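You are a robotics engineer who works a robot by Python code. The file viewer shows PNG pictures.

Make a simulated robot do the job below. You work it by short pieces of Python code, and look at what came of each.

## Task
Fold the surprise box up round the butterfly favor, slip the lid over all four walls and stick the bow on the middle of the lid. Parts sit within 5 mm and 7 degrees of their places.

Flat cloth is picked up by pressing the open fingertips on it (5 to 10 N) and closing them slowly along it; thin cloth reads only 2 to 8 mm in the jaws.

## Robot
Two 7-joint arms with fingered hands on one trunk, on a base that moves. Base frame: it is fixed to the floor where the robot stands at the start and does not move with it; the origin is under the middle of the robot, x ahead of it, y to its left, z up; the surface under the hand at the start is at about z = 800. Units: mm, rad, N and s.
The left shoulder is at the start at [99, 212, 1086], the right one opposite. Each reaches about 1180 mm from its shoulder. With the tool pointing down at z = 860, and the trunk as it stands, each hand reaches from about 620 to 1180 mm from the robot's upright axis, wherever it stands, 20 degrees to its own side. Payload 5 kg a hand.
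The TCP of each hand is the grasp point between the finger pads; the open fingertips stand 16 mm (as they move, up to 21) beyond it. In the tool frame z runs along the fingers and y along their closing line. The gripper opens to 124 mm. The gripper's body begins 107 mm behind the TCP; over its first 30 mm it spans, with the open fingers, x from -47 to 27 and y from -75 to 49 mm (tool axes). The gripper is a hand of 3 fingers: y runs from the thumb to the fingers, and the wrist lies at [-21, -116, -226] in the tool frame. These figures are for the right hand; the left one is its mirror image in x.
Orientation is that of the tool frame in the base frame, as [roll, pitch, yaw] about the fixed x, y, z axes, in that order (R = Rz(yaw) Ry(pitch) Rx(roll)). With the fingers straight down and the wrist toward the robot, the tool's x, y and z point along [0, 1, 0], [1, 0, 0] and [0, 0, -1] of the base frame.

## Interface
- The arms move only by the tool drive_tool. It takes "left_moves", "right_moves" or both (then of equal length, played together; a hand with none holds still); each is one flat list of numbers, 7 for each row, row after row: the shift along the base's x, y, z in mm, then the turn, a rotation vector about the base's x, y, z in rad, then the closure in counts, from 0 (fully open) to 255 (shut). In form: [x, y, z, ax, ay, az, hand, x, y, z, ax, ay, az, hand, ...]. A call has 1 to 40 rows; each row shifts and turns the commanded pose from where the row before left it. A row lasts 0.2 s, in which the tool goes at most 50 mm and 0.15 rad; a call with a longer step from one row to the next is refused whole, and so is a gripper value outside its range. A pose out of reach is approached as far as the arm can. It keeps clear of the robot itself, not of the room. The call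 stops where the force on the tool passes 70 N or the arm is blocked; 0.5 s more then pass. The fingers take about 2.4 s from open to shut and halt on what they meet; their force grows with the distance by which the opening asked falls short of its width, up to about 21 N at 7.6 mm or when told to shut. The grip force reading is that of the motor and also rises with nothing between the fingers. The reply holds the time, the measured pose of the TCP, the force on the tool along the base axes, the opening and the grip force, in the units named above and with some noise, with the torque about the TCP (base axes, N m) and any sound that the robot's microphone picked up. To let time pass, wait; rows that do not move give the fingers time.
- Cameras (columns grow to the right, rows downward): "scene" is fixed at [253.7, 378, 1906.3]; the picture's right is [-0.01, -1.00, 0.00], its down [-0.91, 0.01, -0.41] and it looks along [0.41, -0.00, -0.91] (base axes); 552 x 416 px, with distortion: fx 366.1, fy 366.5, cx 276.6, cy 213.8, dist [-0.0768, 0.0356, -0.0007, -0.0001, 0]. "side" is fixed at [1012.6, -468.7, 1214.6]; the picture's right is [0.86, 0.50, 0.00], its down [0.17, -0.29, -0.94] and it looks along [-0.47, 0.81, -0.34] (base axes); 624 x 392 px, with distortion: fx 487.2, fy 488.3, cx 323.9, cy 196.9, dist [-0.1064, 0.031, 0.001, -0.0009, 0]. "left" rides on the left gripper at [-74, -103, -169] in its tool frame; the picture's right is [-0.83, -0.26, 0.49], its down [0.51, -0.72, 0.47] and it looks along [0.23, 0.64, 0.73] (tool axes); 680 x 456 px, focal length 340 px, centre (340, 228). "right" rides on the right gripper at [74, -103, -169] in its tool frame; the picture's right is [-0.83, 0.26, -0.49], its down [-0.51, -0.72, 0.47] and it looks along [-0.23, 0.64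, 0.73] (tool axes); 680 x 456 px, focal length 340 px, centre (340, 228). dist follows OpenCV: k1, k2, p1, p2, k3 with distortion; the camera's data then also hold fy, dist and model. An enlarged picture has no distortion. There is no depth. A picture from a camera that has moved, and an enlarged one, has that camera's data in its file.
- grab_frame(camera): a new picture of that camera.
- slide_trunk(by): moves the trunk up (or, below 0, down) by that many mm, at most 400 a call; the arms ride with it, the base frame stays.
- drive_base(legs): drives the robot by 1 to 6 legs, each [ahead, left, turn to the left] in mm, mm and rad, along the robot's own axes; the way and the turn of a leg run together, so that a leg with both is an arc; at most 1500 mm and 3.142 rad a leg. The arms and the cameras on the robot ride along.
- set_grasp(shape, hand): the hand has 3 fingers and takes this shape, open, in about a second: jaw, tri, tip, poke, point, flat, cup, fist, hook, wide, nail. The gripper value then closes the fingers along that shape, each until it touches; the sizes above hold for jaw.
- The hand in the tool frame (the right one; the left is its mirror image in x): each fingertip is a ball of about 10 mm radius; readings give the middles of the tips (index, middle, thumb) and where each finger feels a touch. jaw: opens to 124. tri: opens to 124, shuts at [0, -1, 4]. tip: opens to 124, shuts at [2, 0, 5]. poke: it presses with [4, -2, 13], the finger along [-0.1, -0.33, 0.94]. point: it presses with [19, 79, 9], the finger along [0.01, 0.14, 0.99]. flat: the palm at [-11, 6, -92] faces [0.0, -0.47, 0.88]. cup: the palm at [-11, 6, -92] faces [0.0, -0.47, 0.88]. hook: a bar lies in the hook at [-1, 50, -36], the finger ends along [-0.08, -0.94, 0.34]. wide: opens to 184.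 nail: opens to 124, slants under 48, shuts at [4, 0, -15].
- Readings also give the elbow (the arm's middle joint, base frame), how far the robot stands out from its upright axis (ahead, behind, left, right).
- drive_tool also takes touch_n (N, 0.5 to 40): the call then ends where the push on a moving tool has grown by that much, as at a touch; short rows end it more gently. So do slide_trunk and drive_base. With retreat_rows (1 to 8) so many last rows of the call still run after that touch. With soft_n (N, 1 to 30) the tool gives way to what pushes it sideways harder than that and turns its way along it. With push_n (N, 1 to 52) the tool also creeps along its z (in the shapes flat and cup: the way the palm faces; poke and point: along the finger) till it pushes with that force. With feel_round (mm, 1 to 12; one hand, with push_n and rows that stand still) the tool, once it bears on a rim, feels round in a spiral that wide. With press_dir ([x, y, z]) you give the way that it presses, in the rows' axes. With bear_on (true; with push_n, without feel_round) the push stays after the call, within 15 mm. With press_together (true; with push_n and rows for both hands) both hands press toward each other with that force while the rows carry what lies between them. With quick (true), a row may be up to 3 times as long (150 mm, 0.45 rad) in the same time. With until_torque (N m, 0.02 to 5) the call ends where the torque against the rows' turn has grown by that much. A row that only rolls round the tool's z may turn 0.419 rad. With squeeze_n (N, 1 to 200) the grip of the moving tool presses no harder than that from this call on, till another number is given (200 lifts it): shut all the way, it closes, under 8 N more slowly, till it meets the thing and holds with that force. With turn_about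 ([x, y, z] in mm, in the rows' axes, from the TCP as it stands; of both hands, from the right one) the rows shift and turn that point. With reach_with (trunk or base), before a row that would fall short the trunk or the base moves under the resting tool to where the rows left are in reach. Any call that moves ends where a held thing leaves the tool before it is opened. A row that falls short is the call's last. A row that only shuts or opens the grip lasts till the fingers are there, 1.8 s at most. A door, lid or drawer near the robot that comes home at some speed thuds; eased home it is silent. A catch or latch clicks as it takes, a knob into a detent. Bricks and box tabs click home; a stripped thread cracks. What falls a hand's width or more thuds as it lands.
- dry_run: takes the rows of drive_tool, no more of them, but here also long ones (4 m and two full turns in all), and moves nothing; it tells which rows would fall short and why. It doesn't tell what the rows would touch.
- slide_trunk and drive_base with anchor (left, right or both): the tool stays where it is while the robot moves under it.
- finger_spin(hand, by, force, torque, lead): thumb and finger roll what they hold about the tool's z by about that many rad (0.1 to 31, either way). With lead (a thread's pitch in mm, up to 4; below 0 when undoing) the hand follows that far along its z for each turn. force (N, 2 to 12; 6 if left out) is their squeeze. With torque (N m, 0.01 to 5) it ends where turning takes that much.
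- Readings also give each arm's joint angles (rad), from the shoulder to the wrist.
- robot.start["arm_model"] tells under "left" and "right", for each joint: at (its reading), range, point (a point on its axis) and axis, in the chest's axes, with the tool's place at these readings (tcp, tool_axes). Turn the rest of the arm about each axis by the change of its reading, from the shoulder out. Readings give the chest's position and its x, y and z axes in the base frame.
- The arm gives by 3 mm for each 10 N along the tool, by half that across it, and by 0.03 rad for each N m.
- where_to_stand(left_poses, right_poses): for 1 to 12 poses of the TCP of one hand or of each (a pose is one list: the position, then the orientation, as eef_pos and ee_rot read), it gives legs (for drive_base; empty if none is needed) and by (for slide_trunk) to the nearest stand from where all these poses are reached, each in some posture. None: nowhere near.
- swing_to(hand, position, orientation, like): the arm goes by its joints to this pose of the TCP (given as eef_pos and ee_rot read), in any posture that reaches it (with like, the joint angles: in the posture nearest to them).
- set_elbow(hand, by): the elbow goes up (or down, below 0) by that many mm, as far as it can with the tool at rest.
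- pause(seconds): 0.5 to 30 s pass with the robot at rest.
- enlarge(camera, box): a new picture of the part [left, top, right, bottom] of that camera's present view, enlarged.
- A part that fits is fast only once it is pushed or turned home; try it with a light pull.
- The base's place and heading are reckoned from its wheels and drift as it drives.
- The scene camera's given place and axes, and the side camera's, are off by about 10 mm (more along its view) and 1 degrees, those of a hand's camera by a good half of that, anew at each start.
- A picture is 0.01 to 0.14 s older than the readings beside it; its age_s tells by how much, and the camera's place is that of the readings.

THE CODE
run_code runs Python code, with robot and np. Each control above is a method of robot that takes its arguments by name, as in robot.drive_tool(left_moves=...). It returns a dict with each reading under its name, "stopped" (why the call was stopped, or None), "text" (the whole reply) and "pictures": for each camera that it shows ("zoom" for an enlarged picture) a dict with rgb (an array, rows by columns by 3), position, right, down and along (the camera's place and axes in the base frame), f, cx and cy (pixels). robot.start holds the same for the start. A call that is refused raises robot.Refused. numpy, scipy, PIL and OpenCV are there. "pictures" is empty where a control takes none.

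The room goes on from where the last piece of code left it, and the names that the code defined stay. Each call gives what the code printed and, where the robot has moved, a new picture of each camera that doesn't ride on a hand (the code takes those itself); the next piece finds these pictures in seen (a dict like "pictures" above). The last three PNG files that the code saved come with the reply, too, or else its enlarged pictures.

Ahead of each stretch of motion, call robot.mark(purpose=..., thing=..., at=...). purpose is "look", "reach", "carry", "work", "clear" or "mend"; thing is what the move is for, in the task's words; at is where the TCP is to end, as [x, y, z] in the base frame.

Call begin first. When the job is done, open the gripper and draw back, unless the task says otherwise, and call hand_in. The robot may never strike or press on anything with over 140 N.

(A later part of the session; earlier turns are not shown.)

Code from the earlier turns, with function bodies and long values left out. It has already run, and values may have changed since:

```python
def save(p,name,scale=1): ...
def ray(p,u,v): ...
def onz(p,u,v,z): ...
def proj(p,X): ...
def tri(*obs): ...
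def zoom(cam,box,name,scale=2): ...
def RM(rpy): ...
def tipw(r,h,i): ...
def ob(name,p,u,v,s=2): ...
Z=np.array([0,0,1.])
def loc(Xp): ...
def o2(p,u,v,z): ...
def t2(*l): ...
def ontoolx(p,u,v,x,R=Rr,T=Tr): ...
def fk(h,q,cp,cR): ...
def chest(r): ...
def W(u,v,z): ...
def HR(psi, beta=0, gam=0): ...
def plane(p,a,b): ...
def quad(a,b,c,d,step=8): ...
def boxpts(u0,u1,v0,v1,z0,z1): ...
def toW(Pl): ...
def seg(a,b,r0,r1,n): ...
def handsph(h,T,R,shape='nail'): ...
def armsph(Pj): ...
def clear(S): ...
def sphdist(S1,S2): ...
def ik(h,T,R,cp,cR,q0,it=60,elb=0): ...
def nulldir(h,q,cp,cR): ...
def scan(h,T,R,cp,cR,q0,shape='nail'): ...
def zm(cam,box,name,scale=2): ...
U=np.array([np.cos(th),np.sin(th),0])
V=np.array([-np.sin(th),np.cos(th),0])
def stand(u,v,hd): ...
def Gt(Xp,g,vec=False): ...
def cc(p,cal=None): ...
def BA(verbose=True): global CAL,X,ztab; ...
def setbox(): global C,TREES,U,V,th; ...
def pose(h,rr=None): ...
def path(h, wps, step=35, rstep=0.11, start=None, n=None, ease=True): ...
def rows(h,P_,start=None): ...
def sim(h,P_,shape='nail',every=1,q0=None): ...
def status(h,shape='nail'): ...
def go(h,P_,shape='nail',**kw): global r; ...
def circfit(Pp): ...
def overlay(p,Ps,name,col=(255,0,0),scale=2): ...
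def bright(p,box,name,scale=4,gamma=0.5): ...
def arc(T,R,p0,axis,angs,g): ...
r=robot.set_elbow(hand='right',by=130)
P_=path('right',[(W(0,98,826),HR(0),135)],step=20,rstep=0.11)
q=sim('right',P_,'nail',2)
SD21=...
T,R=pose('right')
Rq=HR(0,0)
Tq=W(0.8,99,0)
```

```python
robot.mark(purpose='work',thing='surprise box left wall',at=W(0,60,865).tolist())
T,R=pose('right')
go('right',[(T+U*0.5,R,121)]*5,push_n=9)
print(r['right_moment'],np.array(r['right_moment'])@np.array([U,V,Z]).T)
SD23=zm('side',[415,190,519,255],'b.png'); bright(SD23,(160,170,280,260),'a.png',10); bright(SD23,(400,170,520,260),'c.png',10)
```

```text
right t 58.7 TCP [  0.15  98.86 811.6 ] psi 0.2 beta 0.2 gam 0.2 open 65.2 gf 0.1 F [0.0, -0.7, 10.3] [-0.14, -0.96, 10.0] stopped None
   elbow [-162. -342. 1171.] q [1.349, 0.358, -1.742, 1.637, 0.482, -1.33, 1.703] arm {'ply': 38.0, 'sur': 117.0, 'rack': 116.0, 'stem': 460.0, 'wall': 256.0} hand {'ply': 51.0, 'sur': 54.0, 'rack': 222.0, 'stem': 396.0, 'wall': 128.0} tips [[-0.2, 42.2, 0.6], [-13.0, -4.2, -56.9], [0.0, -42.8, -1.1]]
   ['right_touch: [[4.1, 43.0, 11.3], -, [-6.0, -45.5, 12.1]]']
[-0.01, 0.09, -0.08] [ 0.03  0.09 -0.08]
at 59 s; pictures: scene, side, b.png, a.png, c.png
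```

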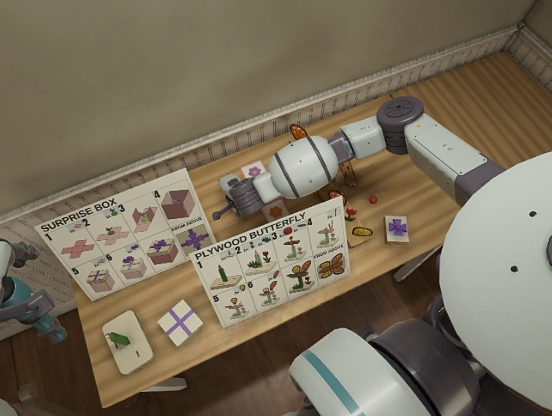

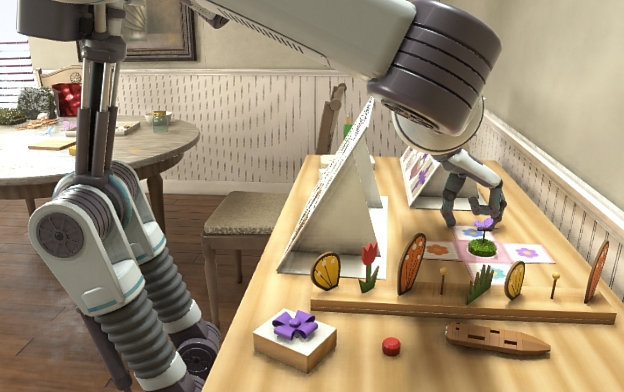

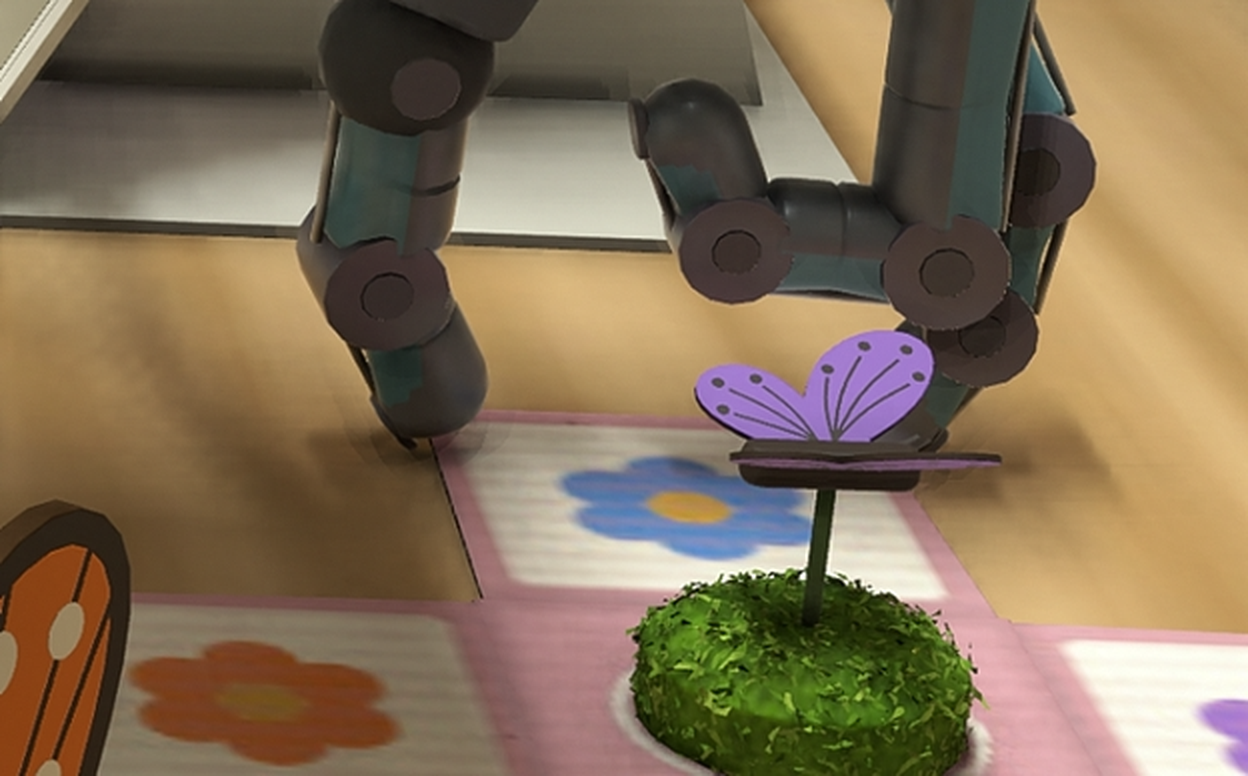

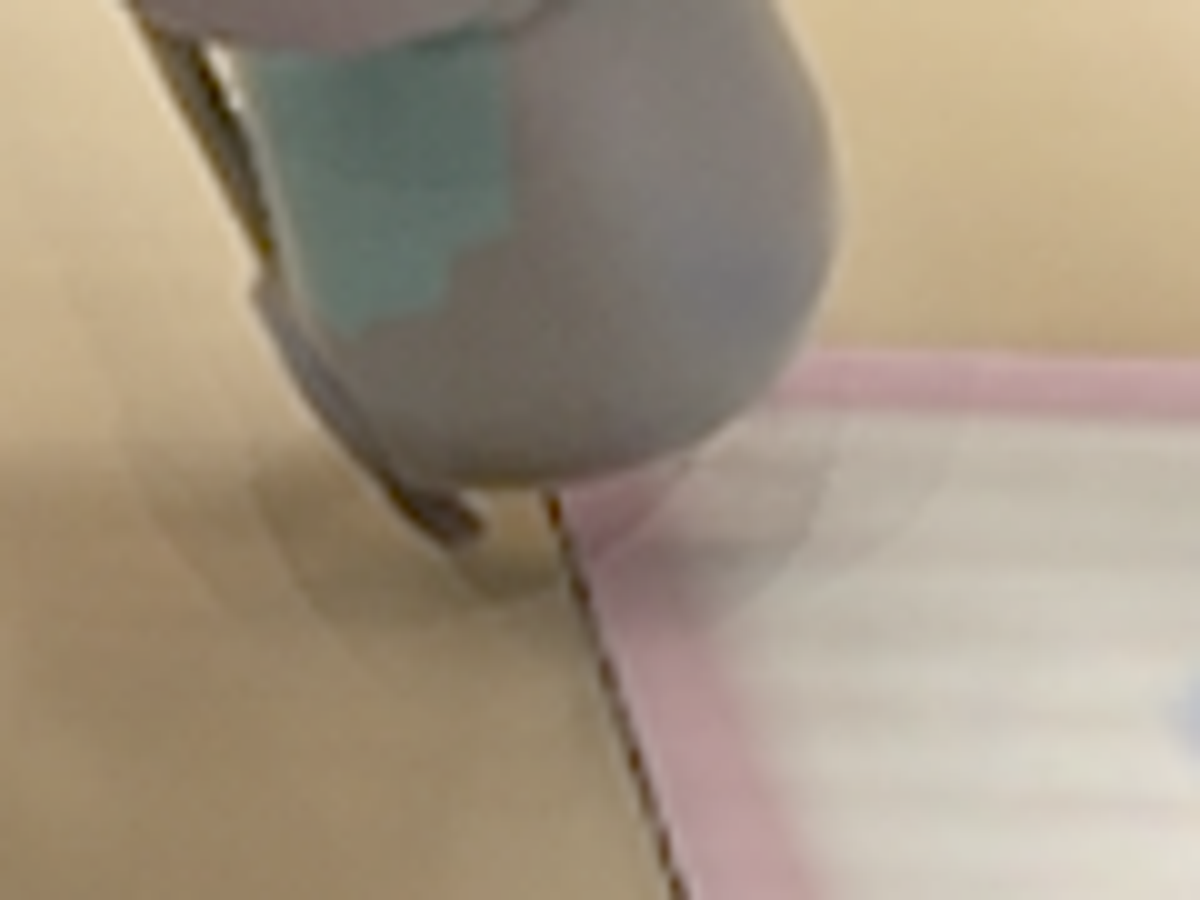

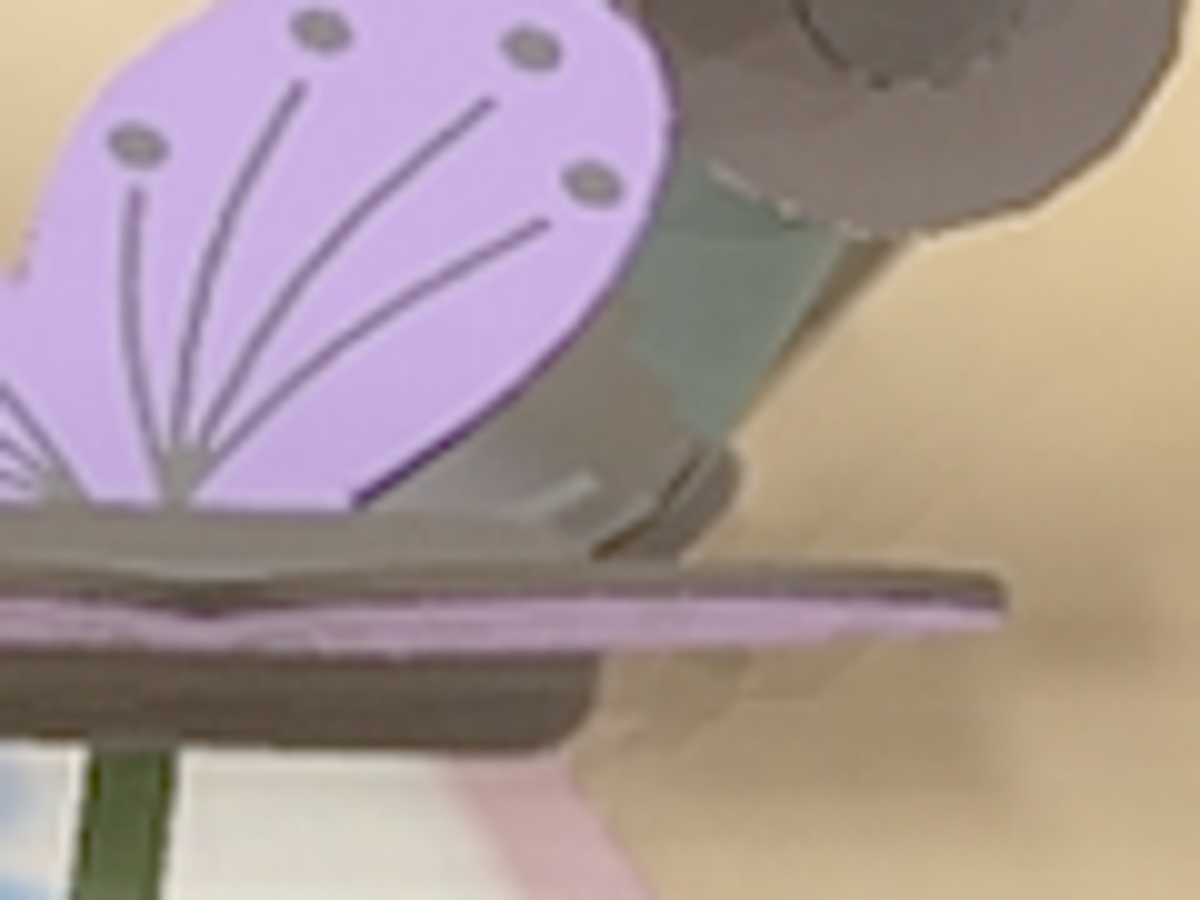

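```python
T,R=pose('right')
go('right',[(T-[0,0,0.7],R,150),(T-[0,0,0.7],R,150),(T-[0,0,0.7],R,150)],squeeze_n=10)
SD24=zm('side',[415,190,519,255],'b.png'); bright(SD24,(160,170,280,260),'a.png',10); R26=zm('right',[240,170,440,420],'c.png')
```

```text
right t 59.8 TCP [  0.47  98.61 807.1 ] psi 0.2 beta 0.0 gam 0.2 open 54.2 gf 7.8 F [-0.4, 0.2, 0.4] [0.07, 0.07, 0.21] stopped None
   elbow [-165. -342. 1171.] q [1.346, 0.36, -1.747, 1.637, 0.473, -1.328, 1.707] arm {'ply': 38.0, 'sur': 116.0, 'rack': 113.0, 'stem': 460.0, 'wall': 256.0} hand {'ply': 52.0, 'sur': 52.0, 'rack': 220.0, 'stem': 396.0, 'wall': 128.0} tips [[1.4, 36.0, -9.6], [-13.0, -4.2, -56.9], [1.8, -37.8, -9.5]]
at 60 s; pictures: scene, side, b.png, a.png, c.png
```

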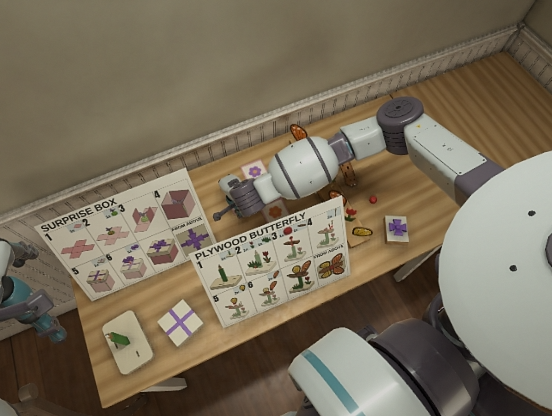

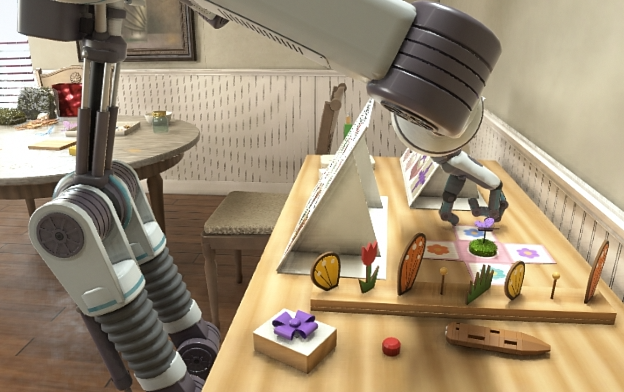

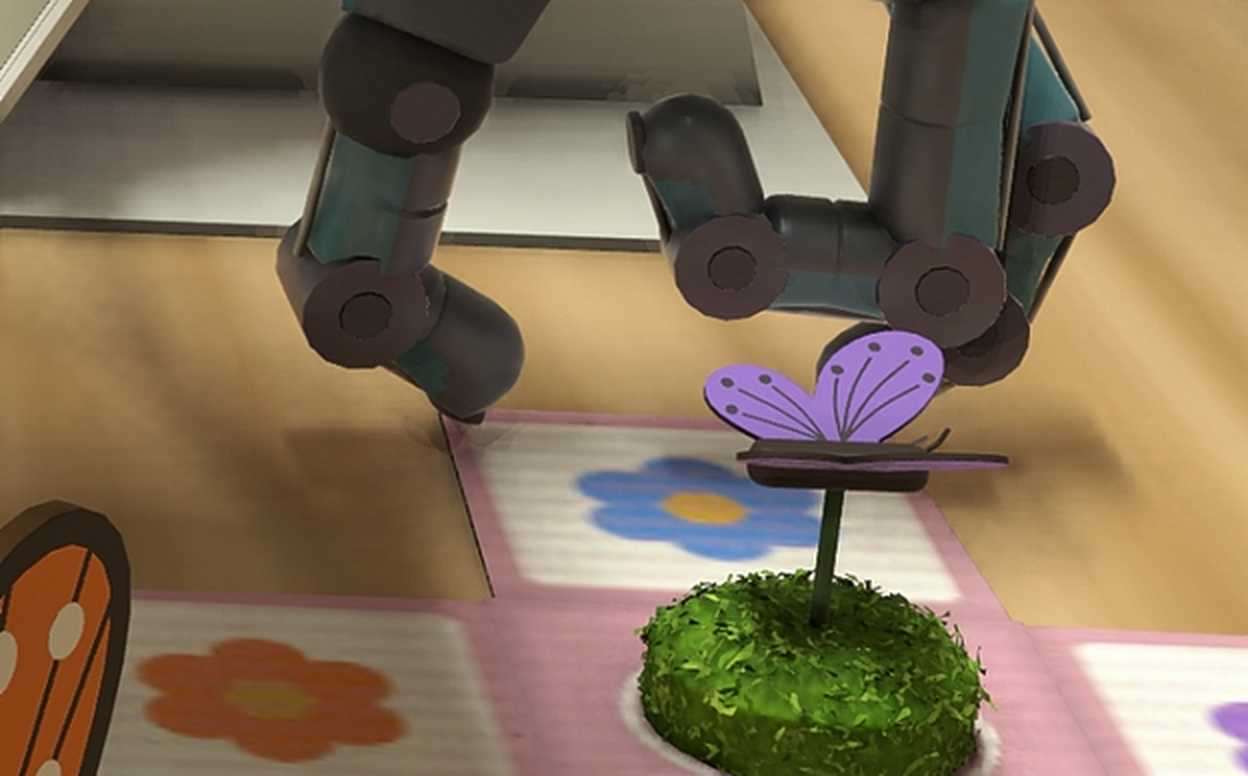

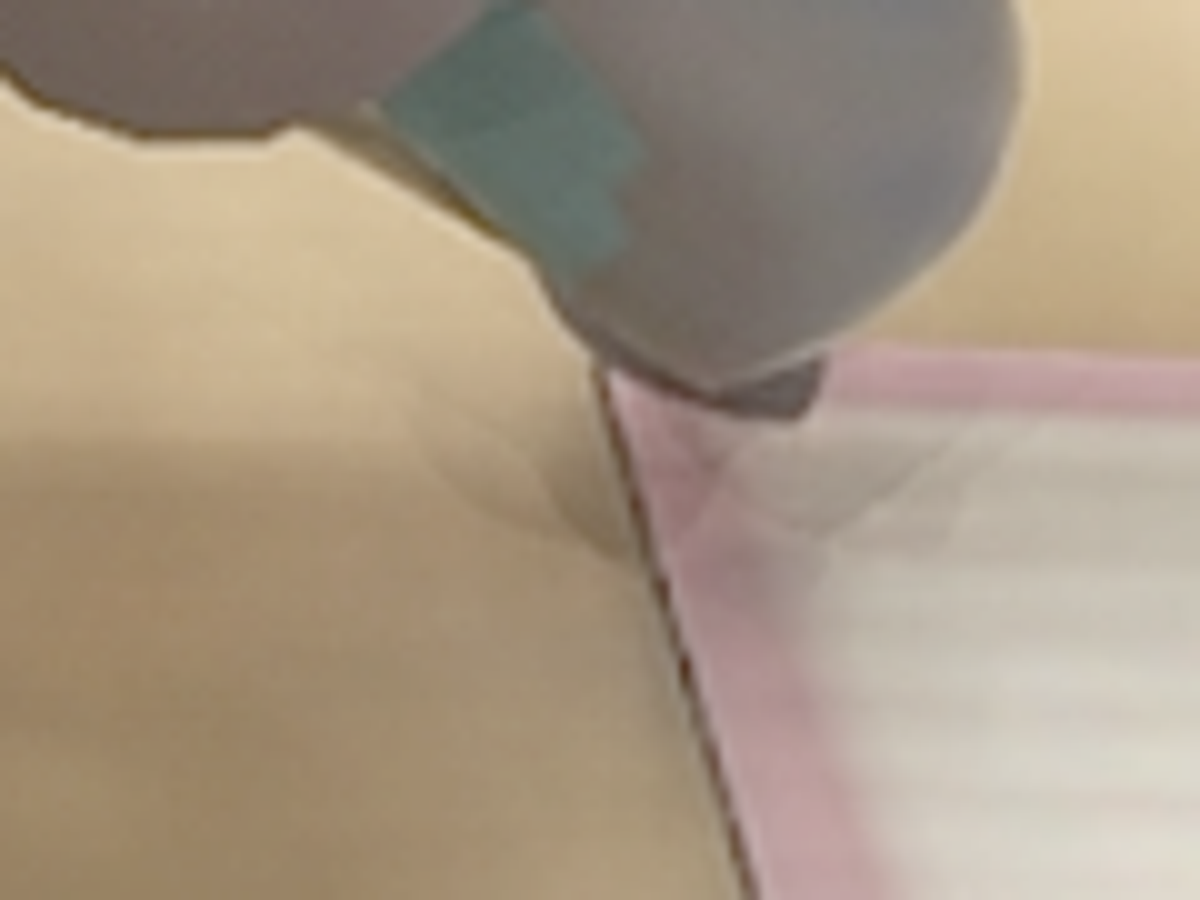

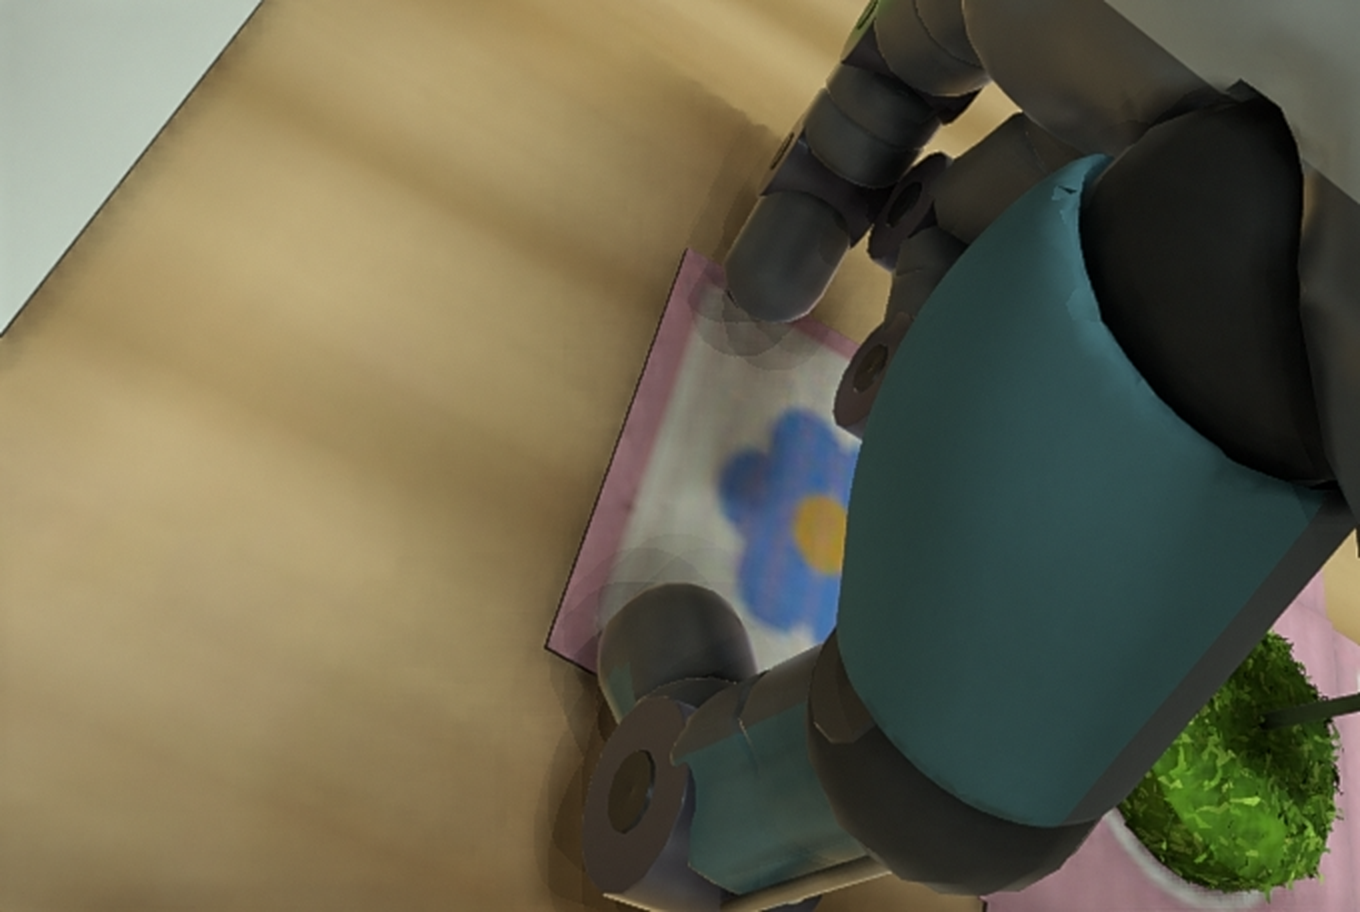

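```python
rr=robot.grab_frame(camera='side'); print(rr['text']); print(rr.keys())
rr=robot.pause(seconds=0.5); r=rr; status('right')
```

```text
taken
dict_keys(['stopped', 'text', 'taken', 'pictures'])
right t 60.3 TCP [  0.38  98.65 807.1 ] psi 0.2 beta 0.0 gam 0.2 open 52.6 gf 0.0 F [0.5, 0.9, -0.6] [0.21, -0.04, 0.03] stopped None
   elbow [-165. -342. 1171.] q [1.346, 0.358, -1.747, 1.637, 0.473, -1.328, 1.707] arm {'ply': 37.0, 'sur': 116.0, 'rack': 114.0, 'stem': 458.0, 'wall': 256.0} hand {'ply': 52.0, 'sur': 52.0, 'rack': 220.0, 'stem': 396.0, 'wall': 128.0} tips [[3.3, 33.0, -10.4], [-12.9, -3.9, -59.4], [2.3, -34.8, -12.8]]
at 60 s; pictures: scene, side
```

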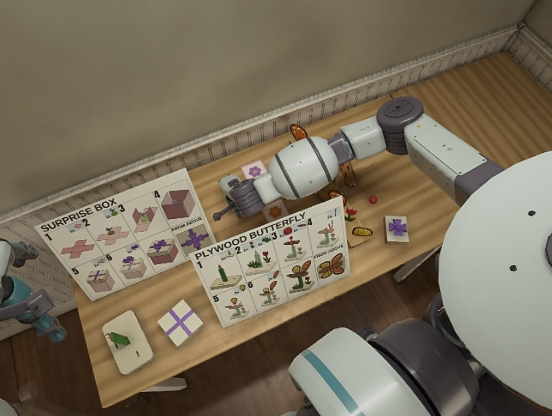

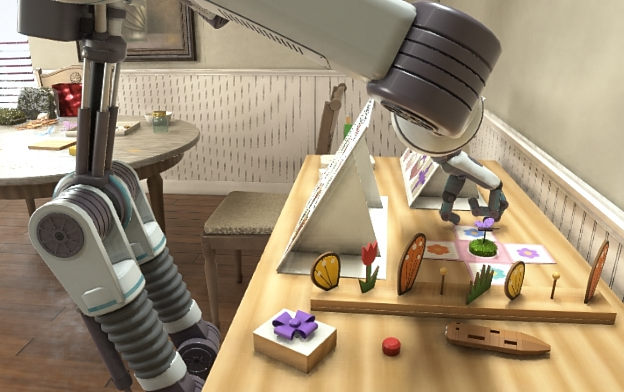

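```python
a=loc(o2(R26,686,249,801.2)); b=loc(o2(R26,545,648,801.2)); print(a,b,loc(o2(R26,855,345,801.2)),loc(o2(SD24,440,413,801.2)),loc(o2(SD24,494,598,801.2)))
robot.mark(purpose='mend',thing='surprise box left wall',at=W(2,99,809).tolist())
uc=(a[0]+b[0])/2
Rq=HR(4,0,9); mid=np.array([0,-1.0,9.5]); Tq=W(uc,97,800)-Rq@mid; print(loc(Tq))
T,R=pose('right')
P_=[(T+[0,0,4],HR(1,0,2),150),(Tq+[0,0,6],HR(2.5,0,5.5),124),(Tq+[0,0,6],Rq,124),(Tq+[0,0,3],Rq,124)]
sim('right',P_,every=3)
go('right',P_)
SD25=zm('side',[415,190,519,255],'b.png'); bright(SD25,(160,170,280,260),'a.png',10); R27=zm('right',[300,200,420,320],'c.png')
```

```text
[ 45.64 113.53 801.2 ] [-35.75 114.6  801.2 ] [ 46.65  72.78 801.2 ] [-38.07 112.51 801.2 ] [-42.25  29.73 801.2 ]
[  5.84  98.55 809.38]
0 [  0.  99. 811.] True elb [-159. -336. 1173.] ply 37.0 hand ply 51.0 [ 1.36  0.35 -1.75  1.64  0.48 -1.35  1.69]
3 [  6.  99. 812.] True elb [-152. -312. 1184.] ply 42.0 hand sur 44.0 [ 1.39  0.3  -1.79  1.59  0.52 -1.4   1.59]
right t 61.6 TCP [  5.82  99.27 814.2 ] psi 3.4 beta -0.0 gam 8.6 open 63.5 gf 0.0 F [-0.1, -0.1, 0.1] None stopped None
   elbow [-155. -313. 1182.] q [1.382, 0.298, -1.777, 1.588, 0.513, -1.405, 1.595] arm {'ply': 41.0, 'sur': 96.0, 'rack': 129.0, 'stem': 434.0, 'wall': 251.0} hand {'ply': 53.0, 'sur': 44.0, 'rack': 248.0, 'stem': 379.0, 'wall': 123.0} tips [[-0.7, 41.1, -1.9], [-12.7, -4.5, -56.6], [0.7, -41.3, -2.6]]
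at 62 s; pictures: scene, side, b.png, a.png, c.png
```

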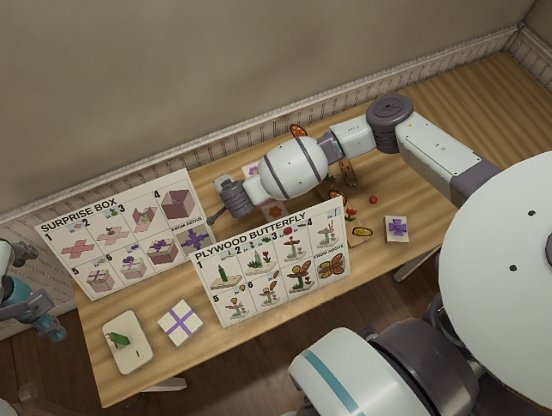

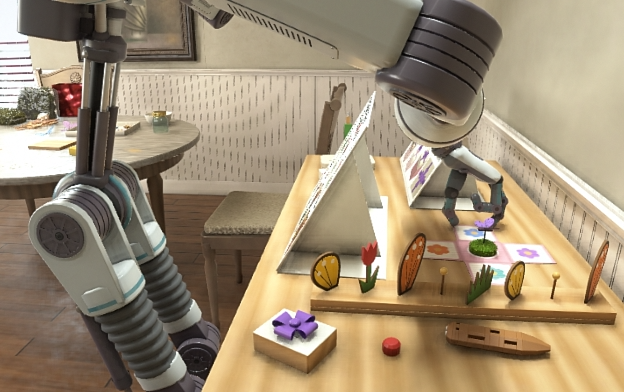

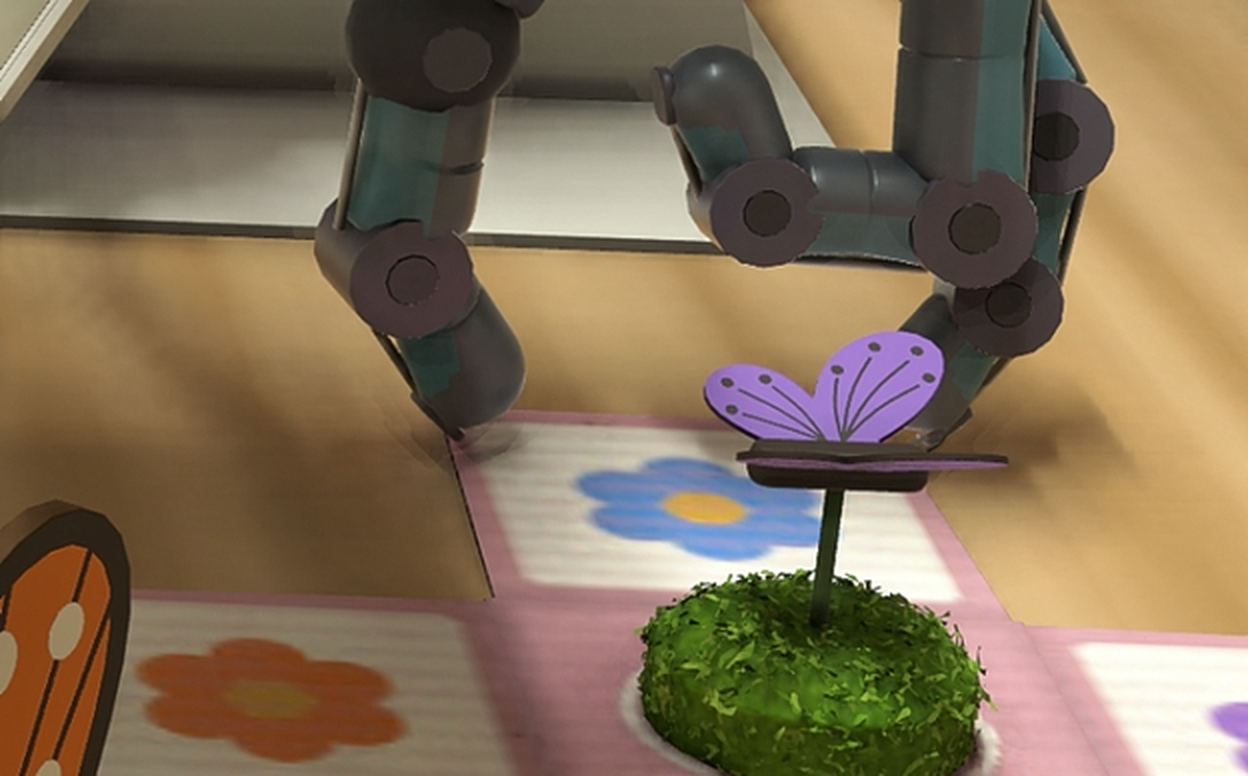

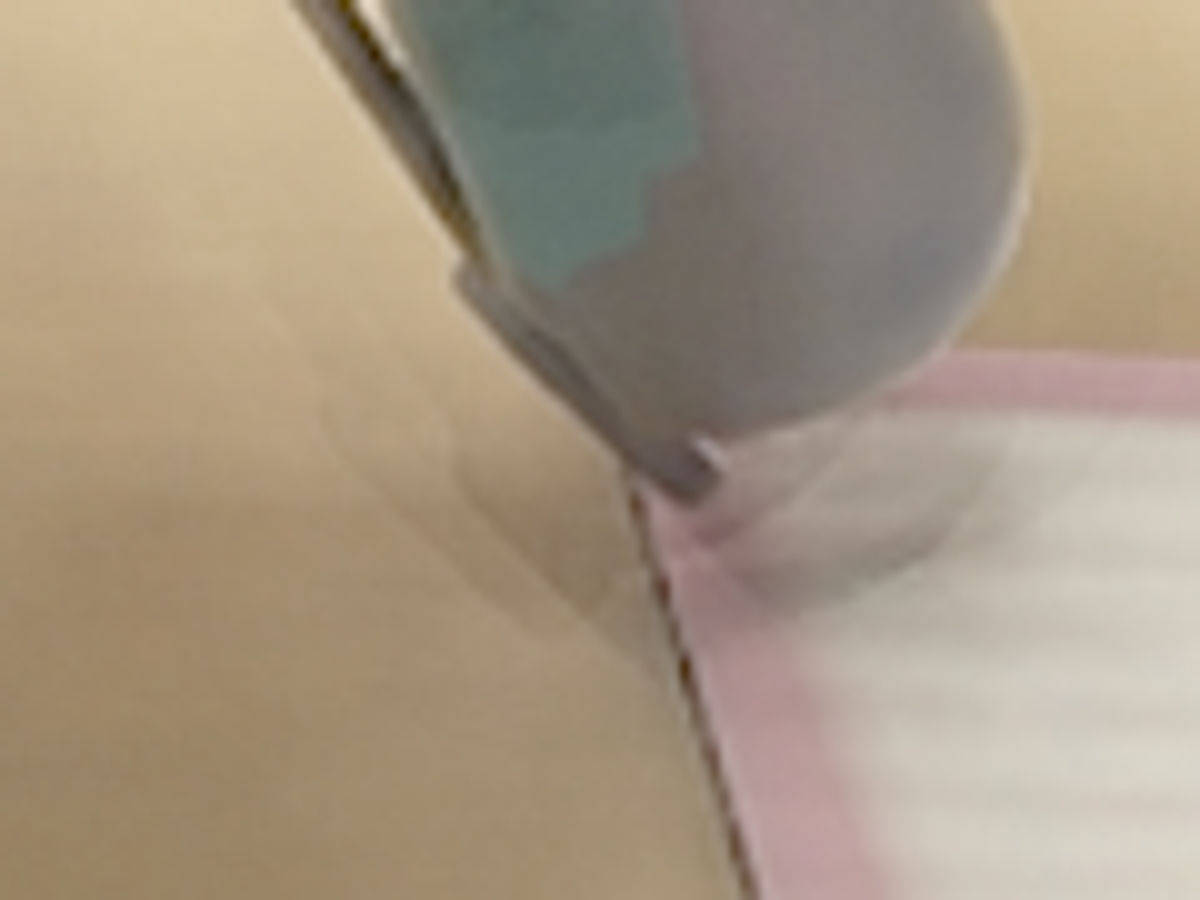

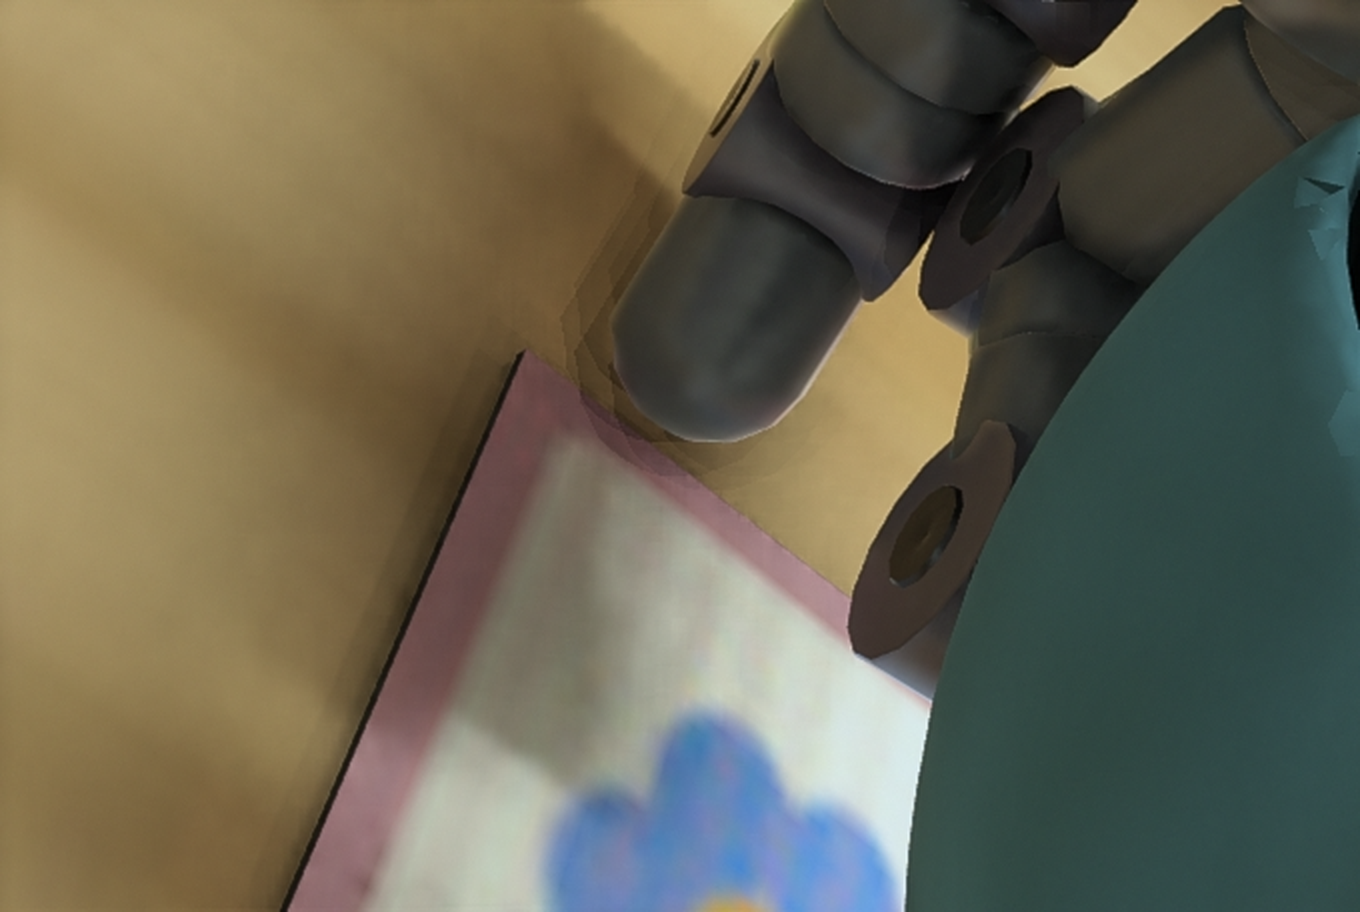

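```python
T,R=pose('right')
print('corner',loc(o2(R27,525,350,801.2)),'edge',loc(o2(R27,850,597,801.2)),'outer',loc(o2(R27,290,905,801.2)))
print('tips',[loc(tipw(r,'right',i)) for i in (0,2)])
print('side edge',loc(o2(SD25,2*(160+66),2*(170+55.5),801.2)),loc(o2(SD25,494,598,801.2)),'far edge',loc(o2(SD25,926,492,801.2)),loc(o2(SD25,1010,620,801.2)))
for n,(u,v,x) in {'thumb upper tip':(2*(160+72.2),2*(170+47),-3),'thumb lower tip':(2*(160+69),2*(170+50.5),-3),'thumb ball':(470,372,0.7),'idx nail':(928,447,-4)}.items():
    q=ontoolx(SD25,u,v,x,R,T); print(n,q,loc(T+R@q))
print('idx ball by hand cam',ontoolx(R27,708,345,-0.7,R,T))
bright(SD25,(420,180,520,255),'a.png',12)
```

```text
corner [ 44.11 113.62 801.2 ] edge [ 45.3   70.83 801.2 ] outer [-15.44 114.42 801.2 ]
tips [array([ 46.86, 101.32, 816.21]), array([-35.48,  97.89, 816.64])]
side edge [-38.82  94.48 801.2 ] [-42.25  29.73 801.2 ] far edge [ 43.95  83.43 801.2 ] [ 45.01  28.81 801.2 ]
thumb upper tip [ -3.   -43.49   9.15] [-37.33  92.35 805.58]
thumb lower tip [ -3.   -44.58  10.49] [-38.41  92.09 804.25]
thumb ball [  0.7  -42.21  -1.68] [-36.38  97.69 815.73]
idx nail [-4.   40.88 10.25] [ 46.96  96.24 804.69]
idx ball by hand cam [-0.7  44.84  3.94]
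at 62 s; pictures: a.png
```

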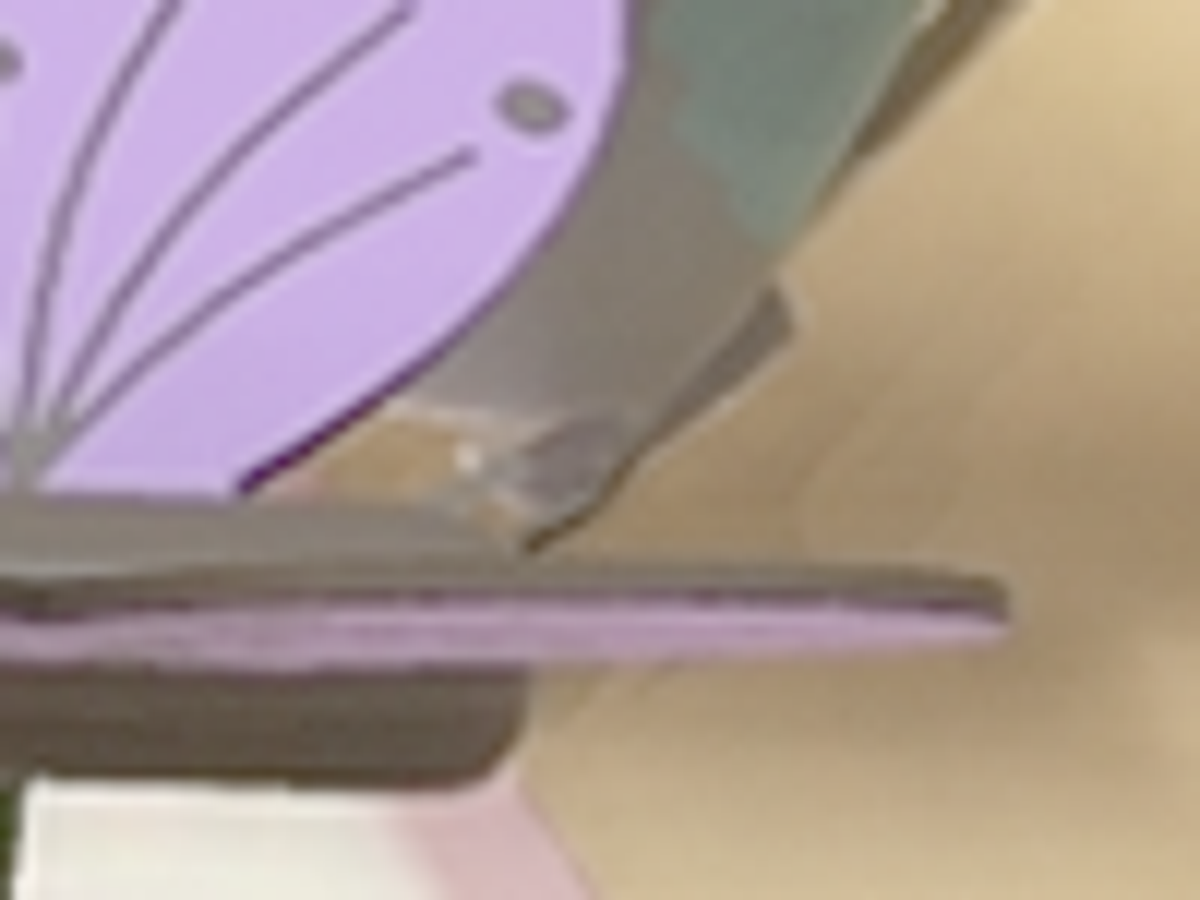

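```python
T,R=pose('right')
go('right',[(T-U*2.2-[0,0,z],R,124) for z in (0.5,1.5,2.5,3.5,4.5,5.5,6.5)],touch_n=2.5)
T,R=pose('right')
go('right',[(T,R,124)]*4,push_n=9)
print(np.array(r['right_moment'])@np.array([U,V,Z]).T)
T,R=pose('right')
for t in r['right_touch']:
    if t is not None and len(t)==3 and not isinstance(t,str): print(loc(T+R@np.array(t)))
SD26=zm('side',[415,190,519,255],'b.png'); bright(SD26,(160,170,280,260),'a.png',10); bright(SD26,(420,180,520,255),'c.png',12)
```

```text
right t 63.2 TCP [  3.73  97.8  808.8 ] psi 3.4 beta -0.1 gam 8.6 open 63.5 gf 0.0 F [0.6, 0.6, 0.2] None stopped stopped in row 5 (right hand): the force on the tool changed by as much as was asked; the commanded pose now lies on the row's line, as far along as the tool got
   elbow [-156. -312. 1175.] q [1.377, 0.3, -1.777, 1.59, 0.506, -1.405, 1.599] arm {'ply': 40.0, 'sur': 96.0, 'rack': 127.0, 'stem': 434.0, 'wall': 253.0} hand {'ply': 53.0, 'sur': 43.0, 'rack': 244.0, 'stem': 379.0, 'wall': 125.0} tips [[-0.7, 41.1, -1.9], [-12.7, -4.5, -56.6], [0.7, -41.3, -2.6]]
   ['right_touch: [[4.3, 42.2, 9.5], -, -]', "stopped in row 5 (right hand): the force on the tool changed by as much as was asked; the commanded pose now lies on the row's line, as far along as the tool got"]
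right t 64.3 TCP [  3.82  97.76 808.5 ] psi 3.8 beta -0.4 gam 8.5 open 63.5 gf 0.1 F [0.2, -0.7, 9.4] [0.14, -0.5, 9.05] stopped None
   elbow [-155. -315. 1176.] q [1.375, 0.3, -1.777, 1.588, 0.501, -1.401, 1.593] arm {'ply': 39.0, 'sur': 98.0, 'rack': 125.0, 'stem': 436.0, 'wall': 254.0} hand {'ply': 52.0, 'sur': 44.0, 'rack': 243.0, 'stem': 380.0, 'wall': 126.0} tips [[-0.7, 41.1, -1.9], [-12.7, -4.5, -56.6], [0.7, -41.3, -2.6]]
   ['right_touch: [[3.9, 41.8, 9.8], -, [7.5, -44.6, 8.0]]']
[ 0.04  0.04 -0.12]
[ 45.43 102.94 798.5 ]
[-41.04 101.01 799.18]
at 64 s; pictures: scene, side, b.png, a.png, c.png
```

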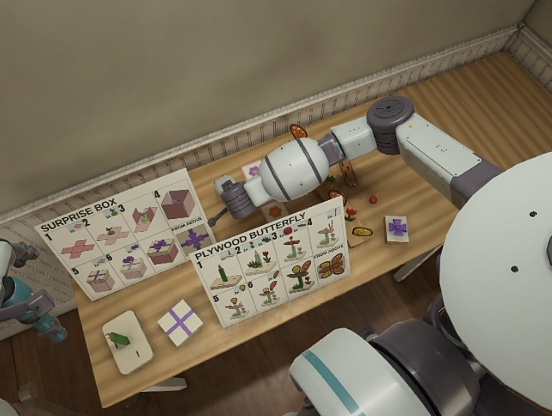

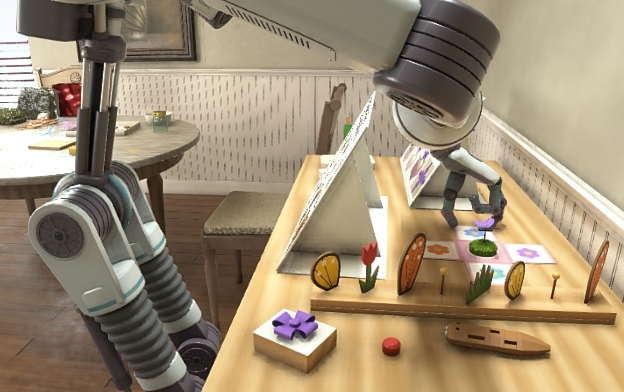

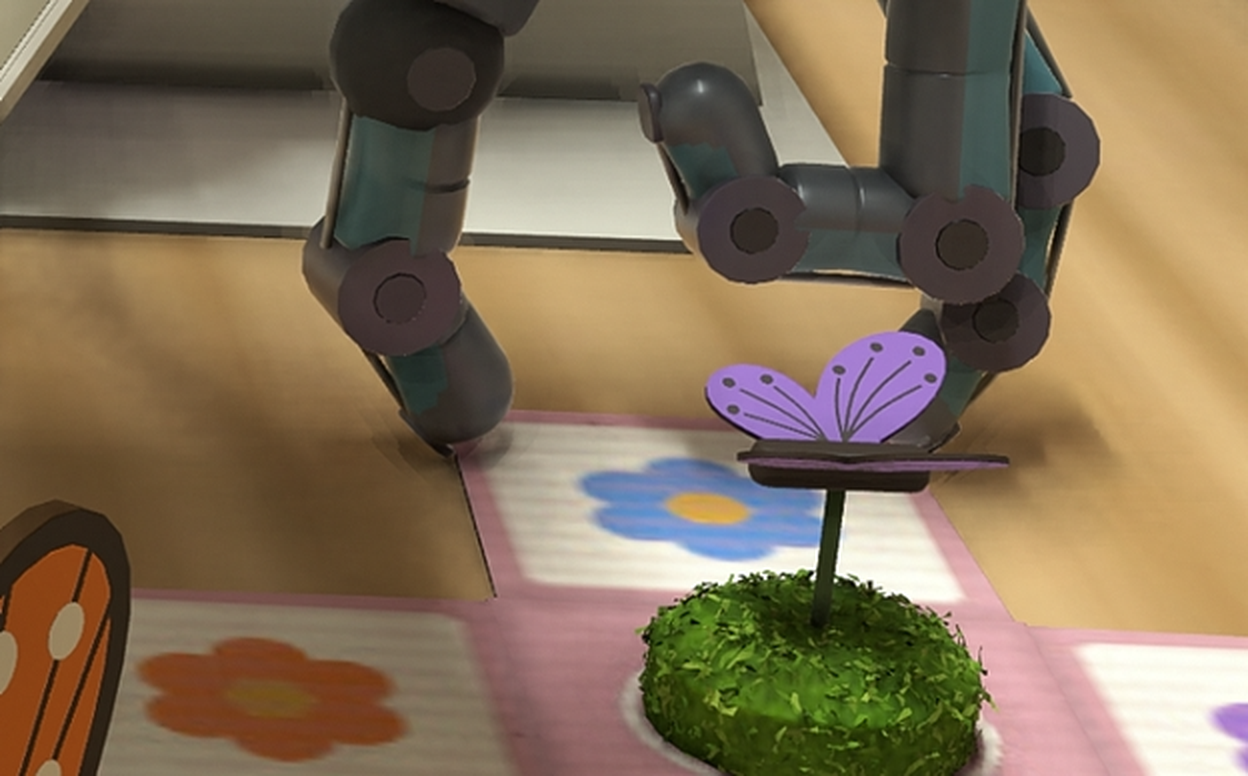

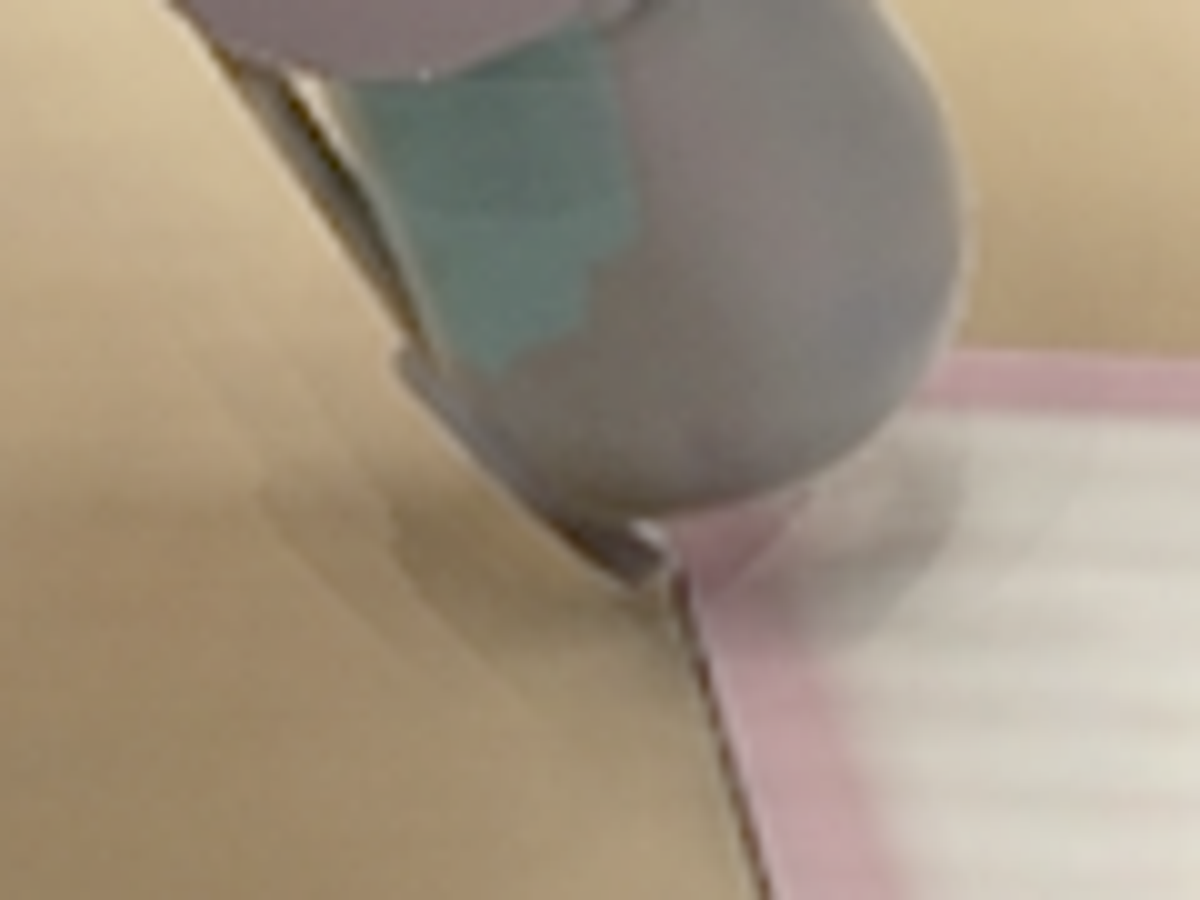

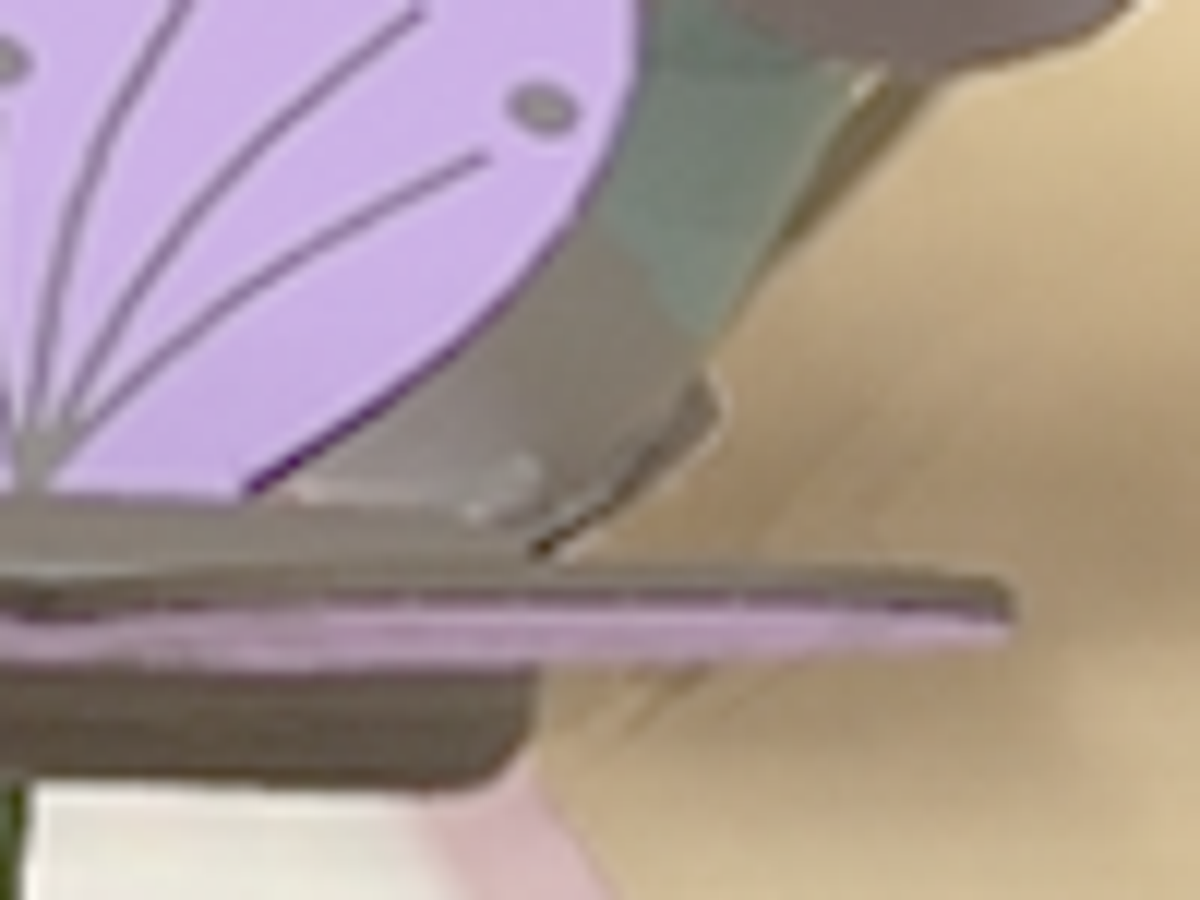

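```python
T,R=pose('right')
go('right',[(T,R,132)]*4,squeeze_n=6)
print(np.array(r['right_moment'])@np.array([U,V,Z]).T)
SD27=zm('side',[415,190,519,255],'b.png'); bright(SD27,(160,170,280,260),'a.png',10); R28=zm('right',[300,200,420,320],'c.png')
```

```text
right t 65.7 TCP [  3.77  97.89 808.3 ] psi 3.8 beta -0.1 gam 8.7 open 63.4 gf 5.8 F [-0.1, -0.4, 7.3] [0.13, -0.28, 7.88] stopped None
   elbow [-157. -316. 1178.] q [1.375, 0.302, -1.775, 1.588, 0.504, -1.4, 1.59] arm {'ply': 40.0, 'sur': 98.0, 'rack': 126.0, 'stem': 437.0, 'wall': 253.0} hand {'ply': 53.0, 'sur': 44.0, 'rack': 244.0, 'stem': 379.0, 'wall': 125.0} tips [[-0.1, 41.8, -2.7], [-13.0, -3.8, -69.0], [0.0, -41.3, -2.9]]
   ['right_touch: [[2.2, 41.5, 8.5], -, [-1.2, -41.9, 9.1]]']
[ 0.01 -0.06 -0.06]
at 66 s; pictures: scene, side, b.png, a.png, c.png
```

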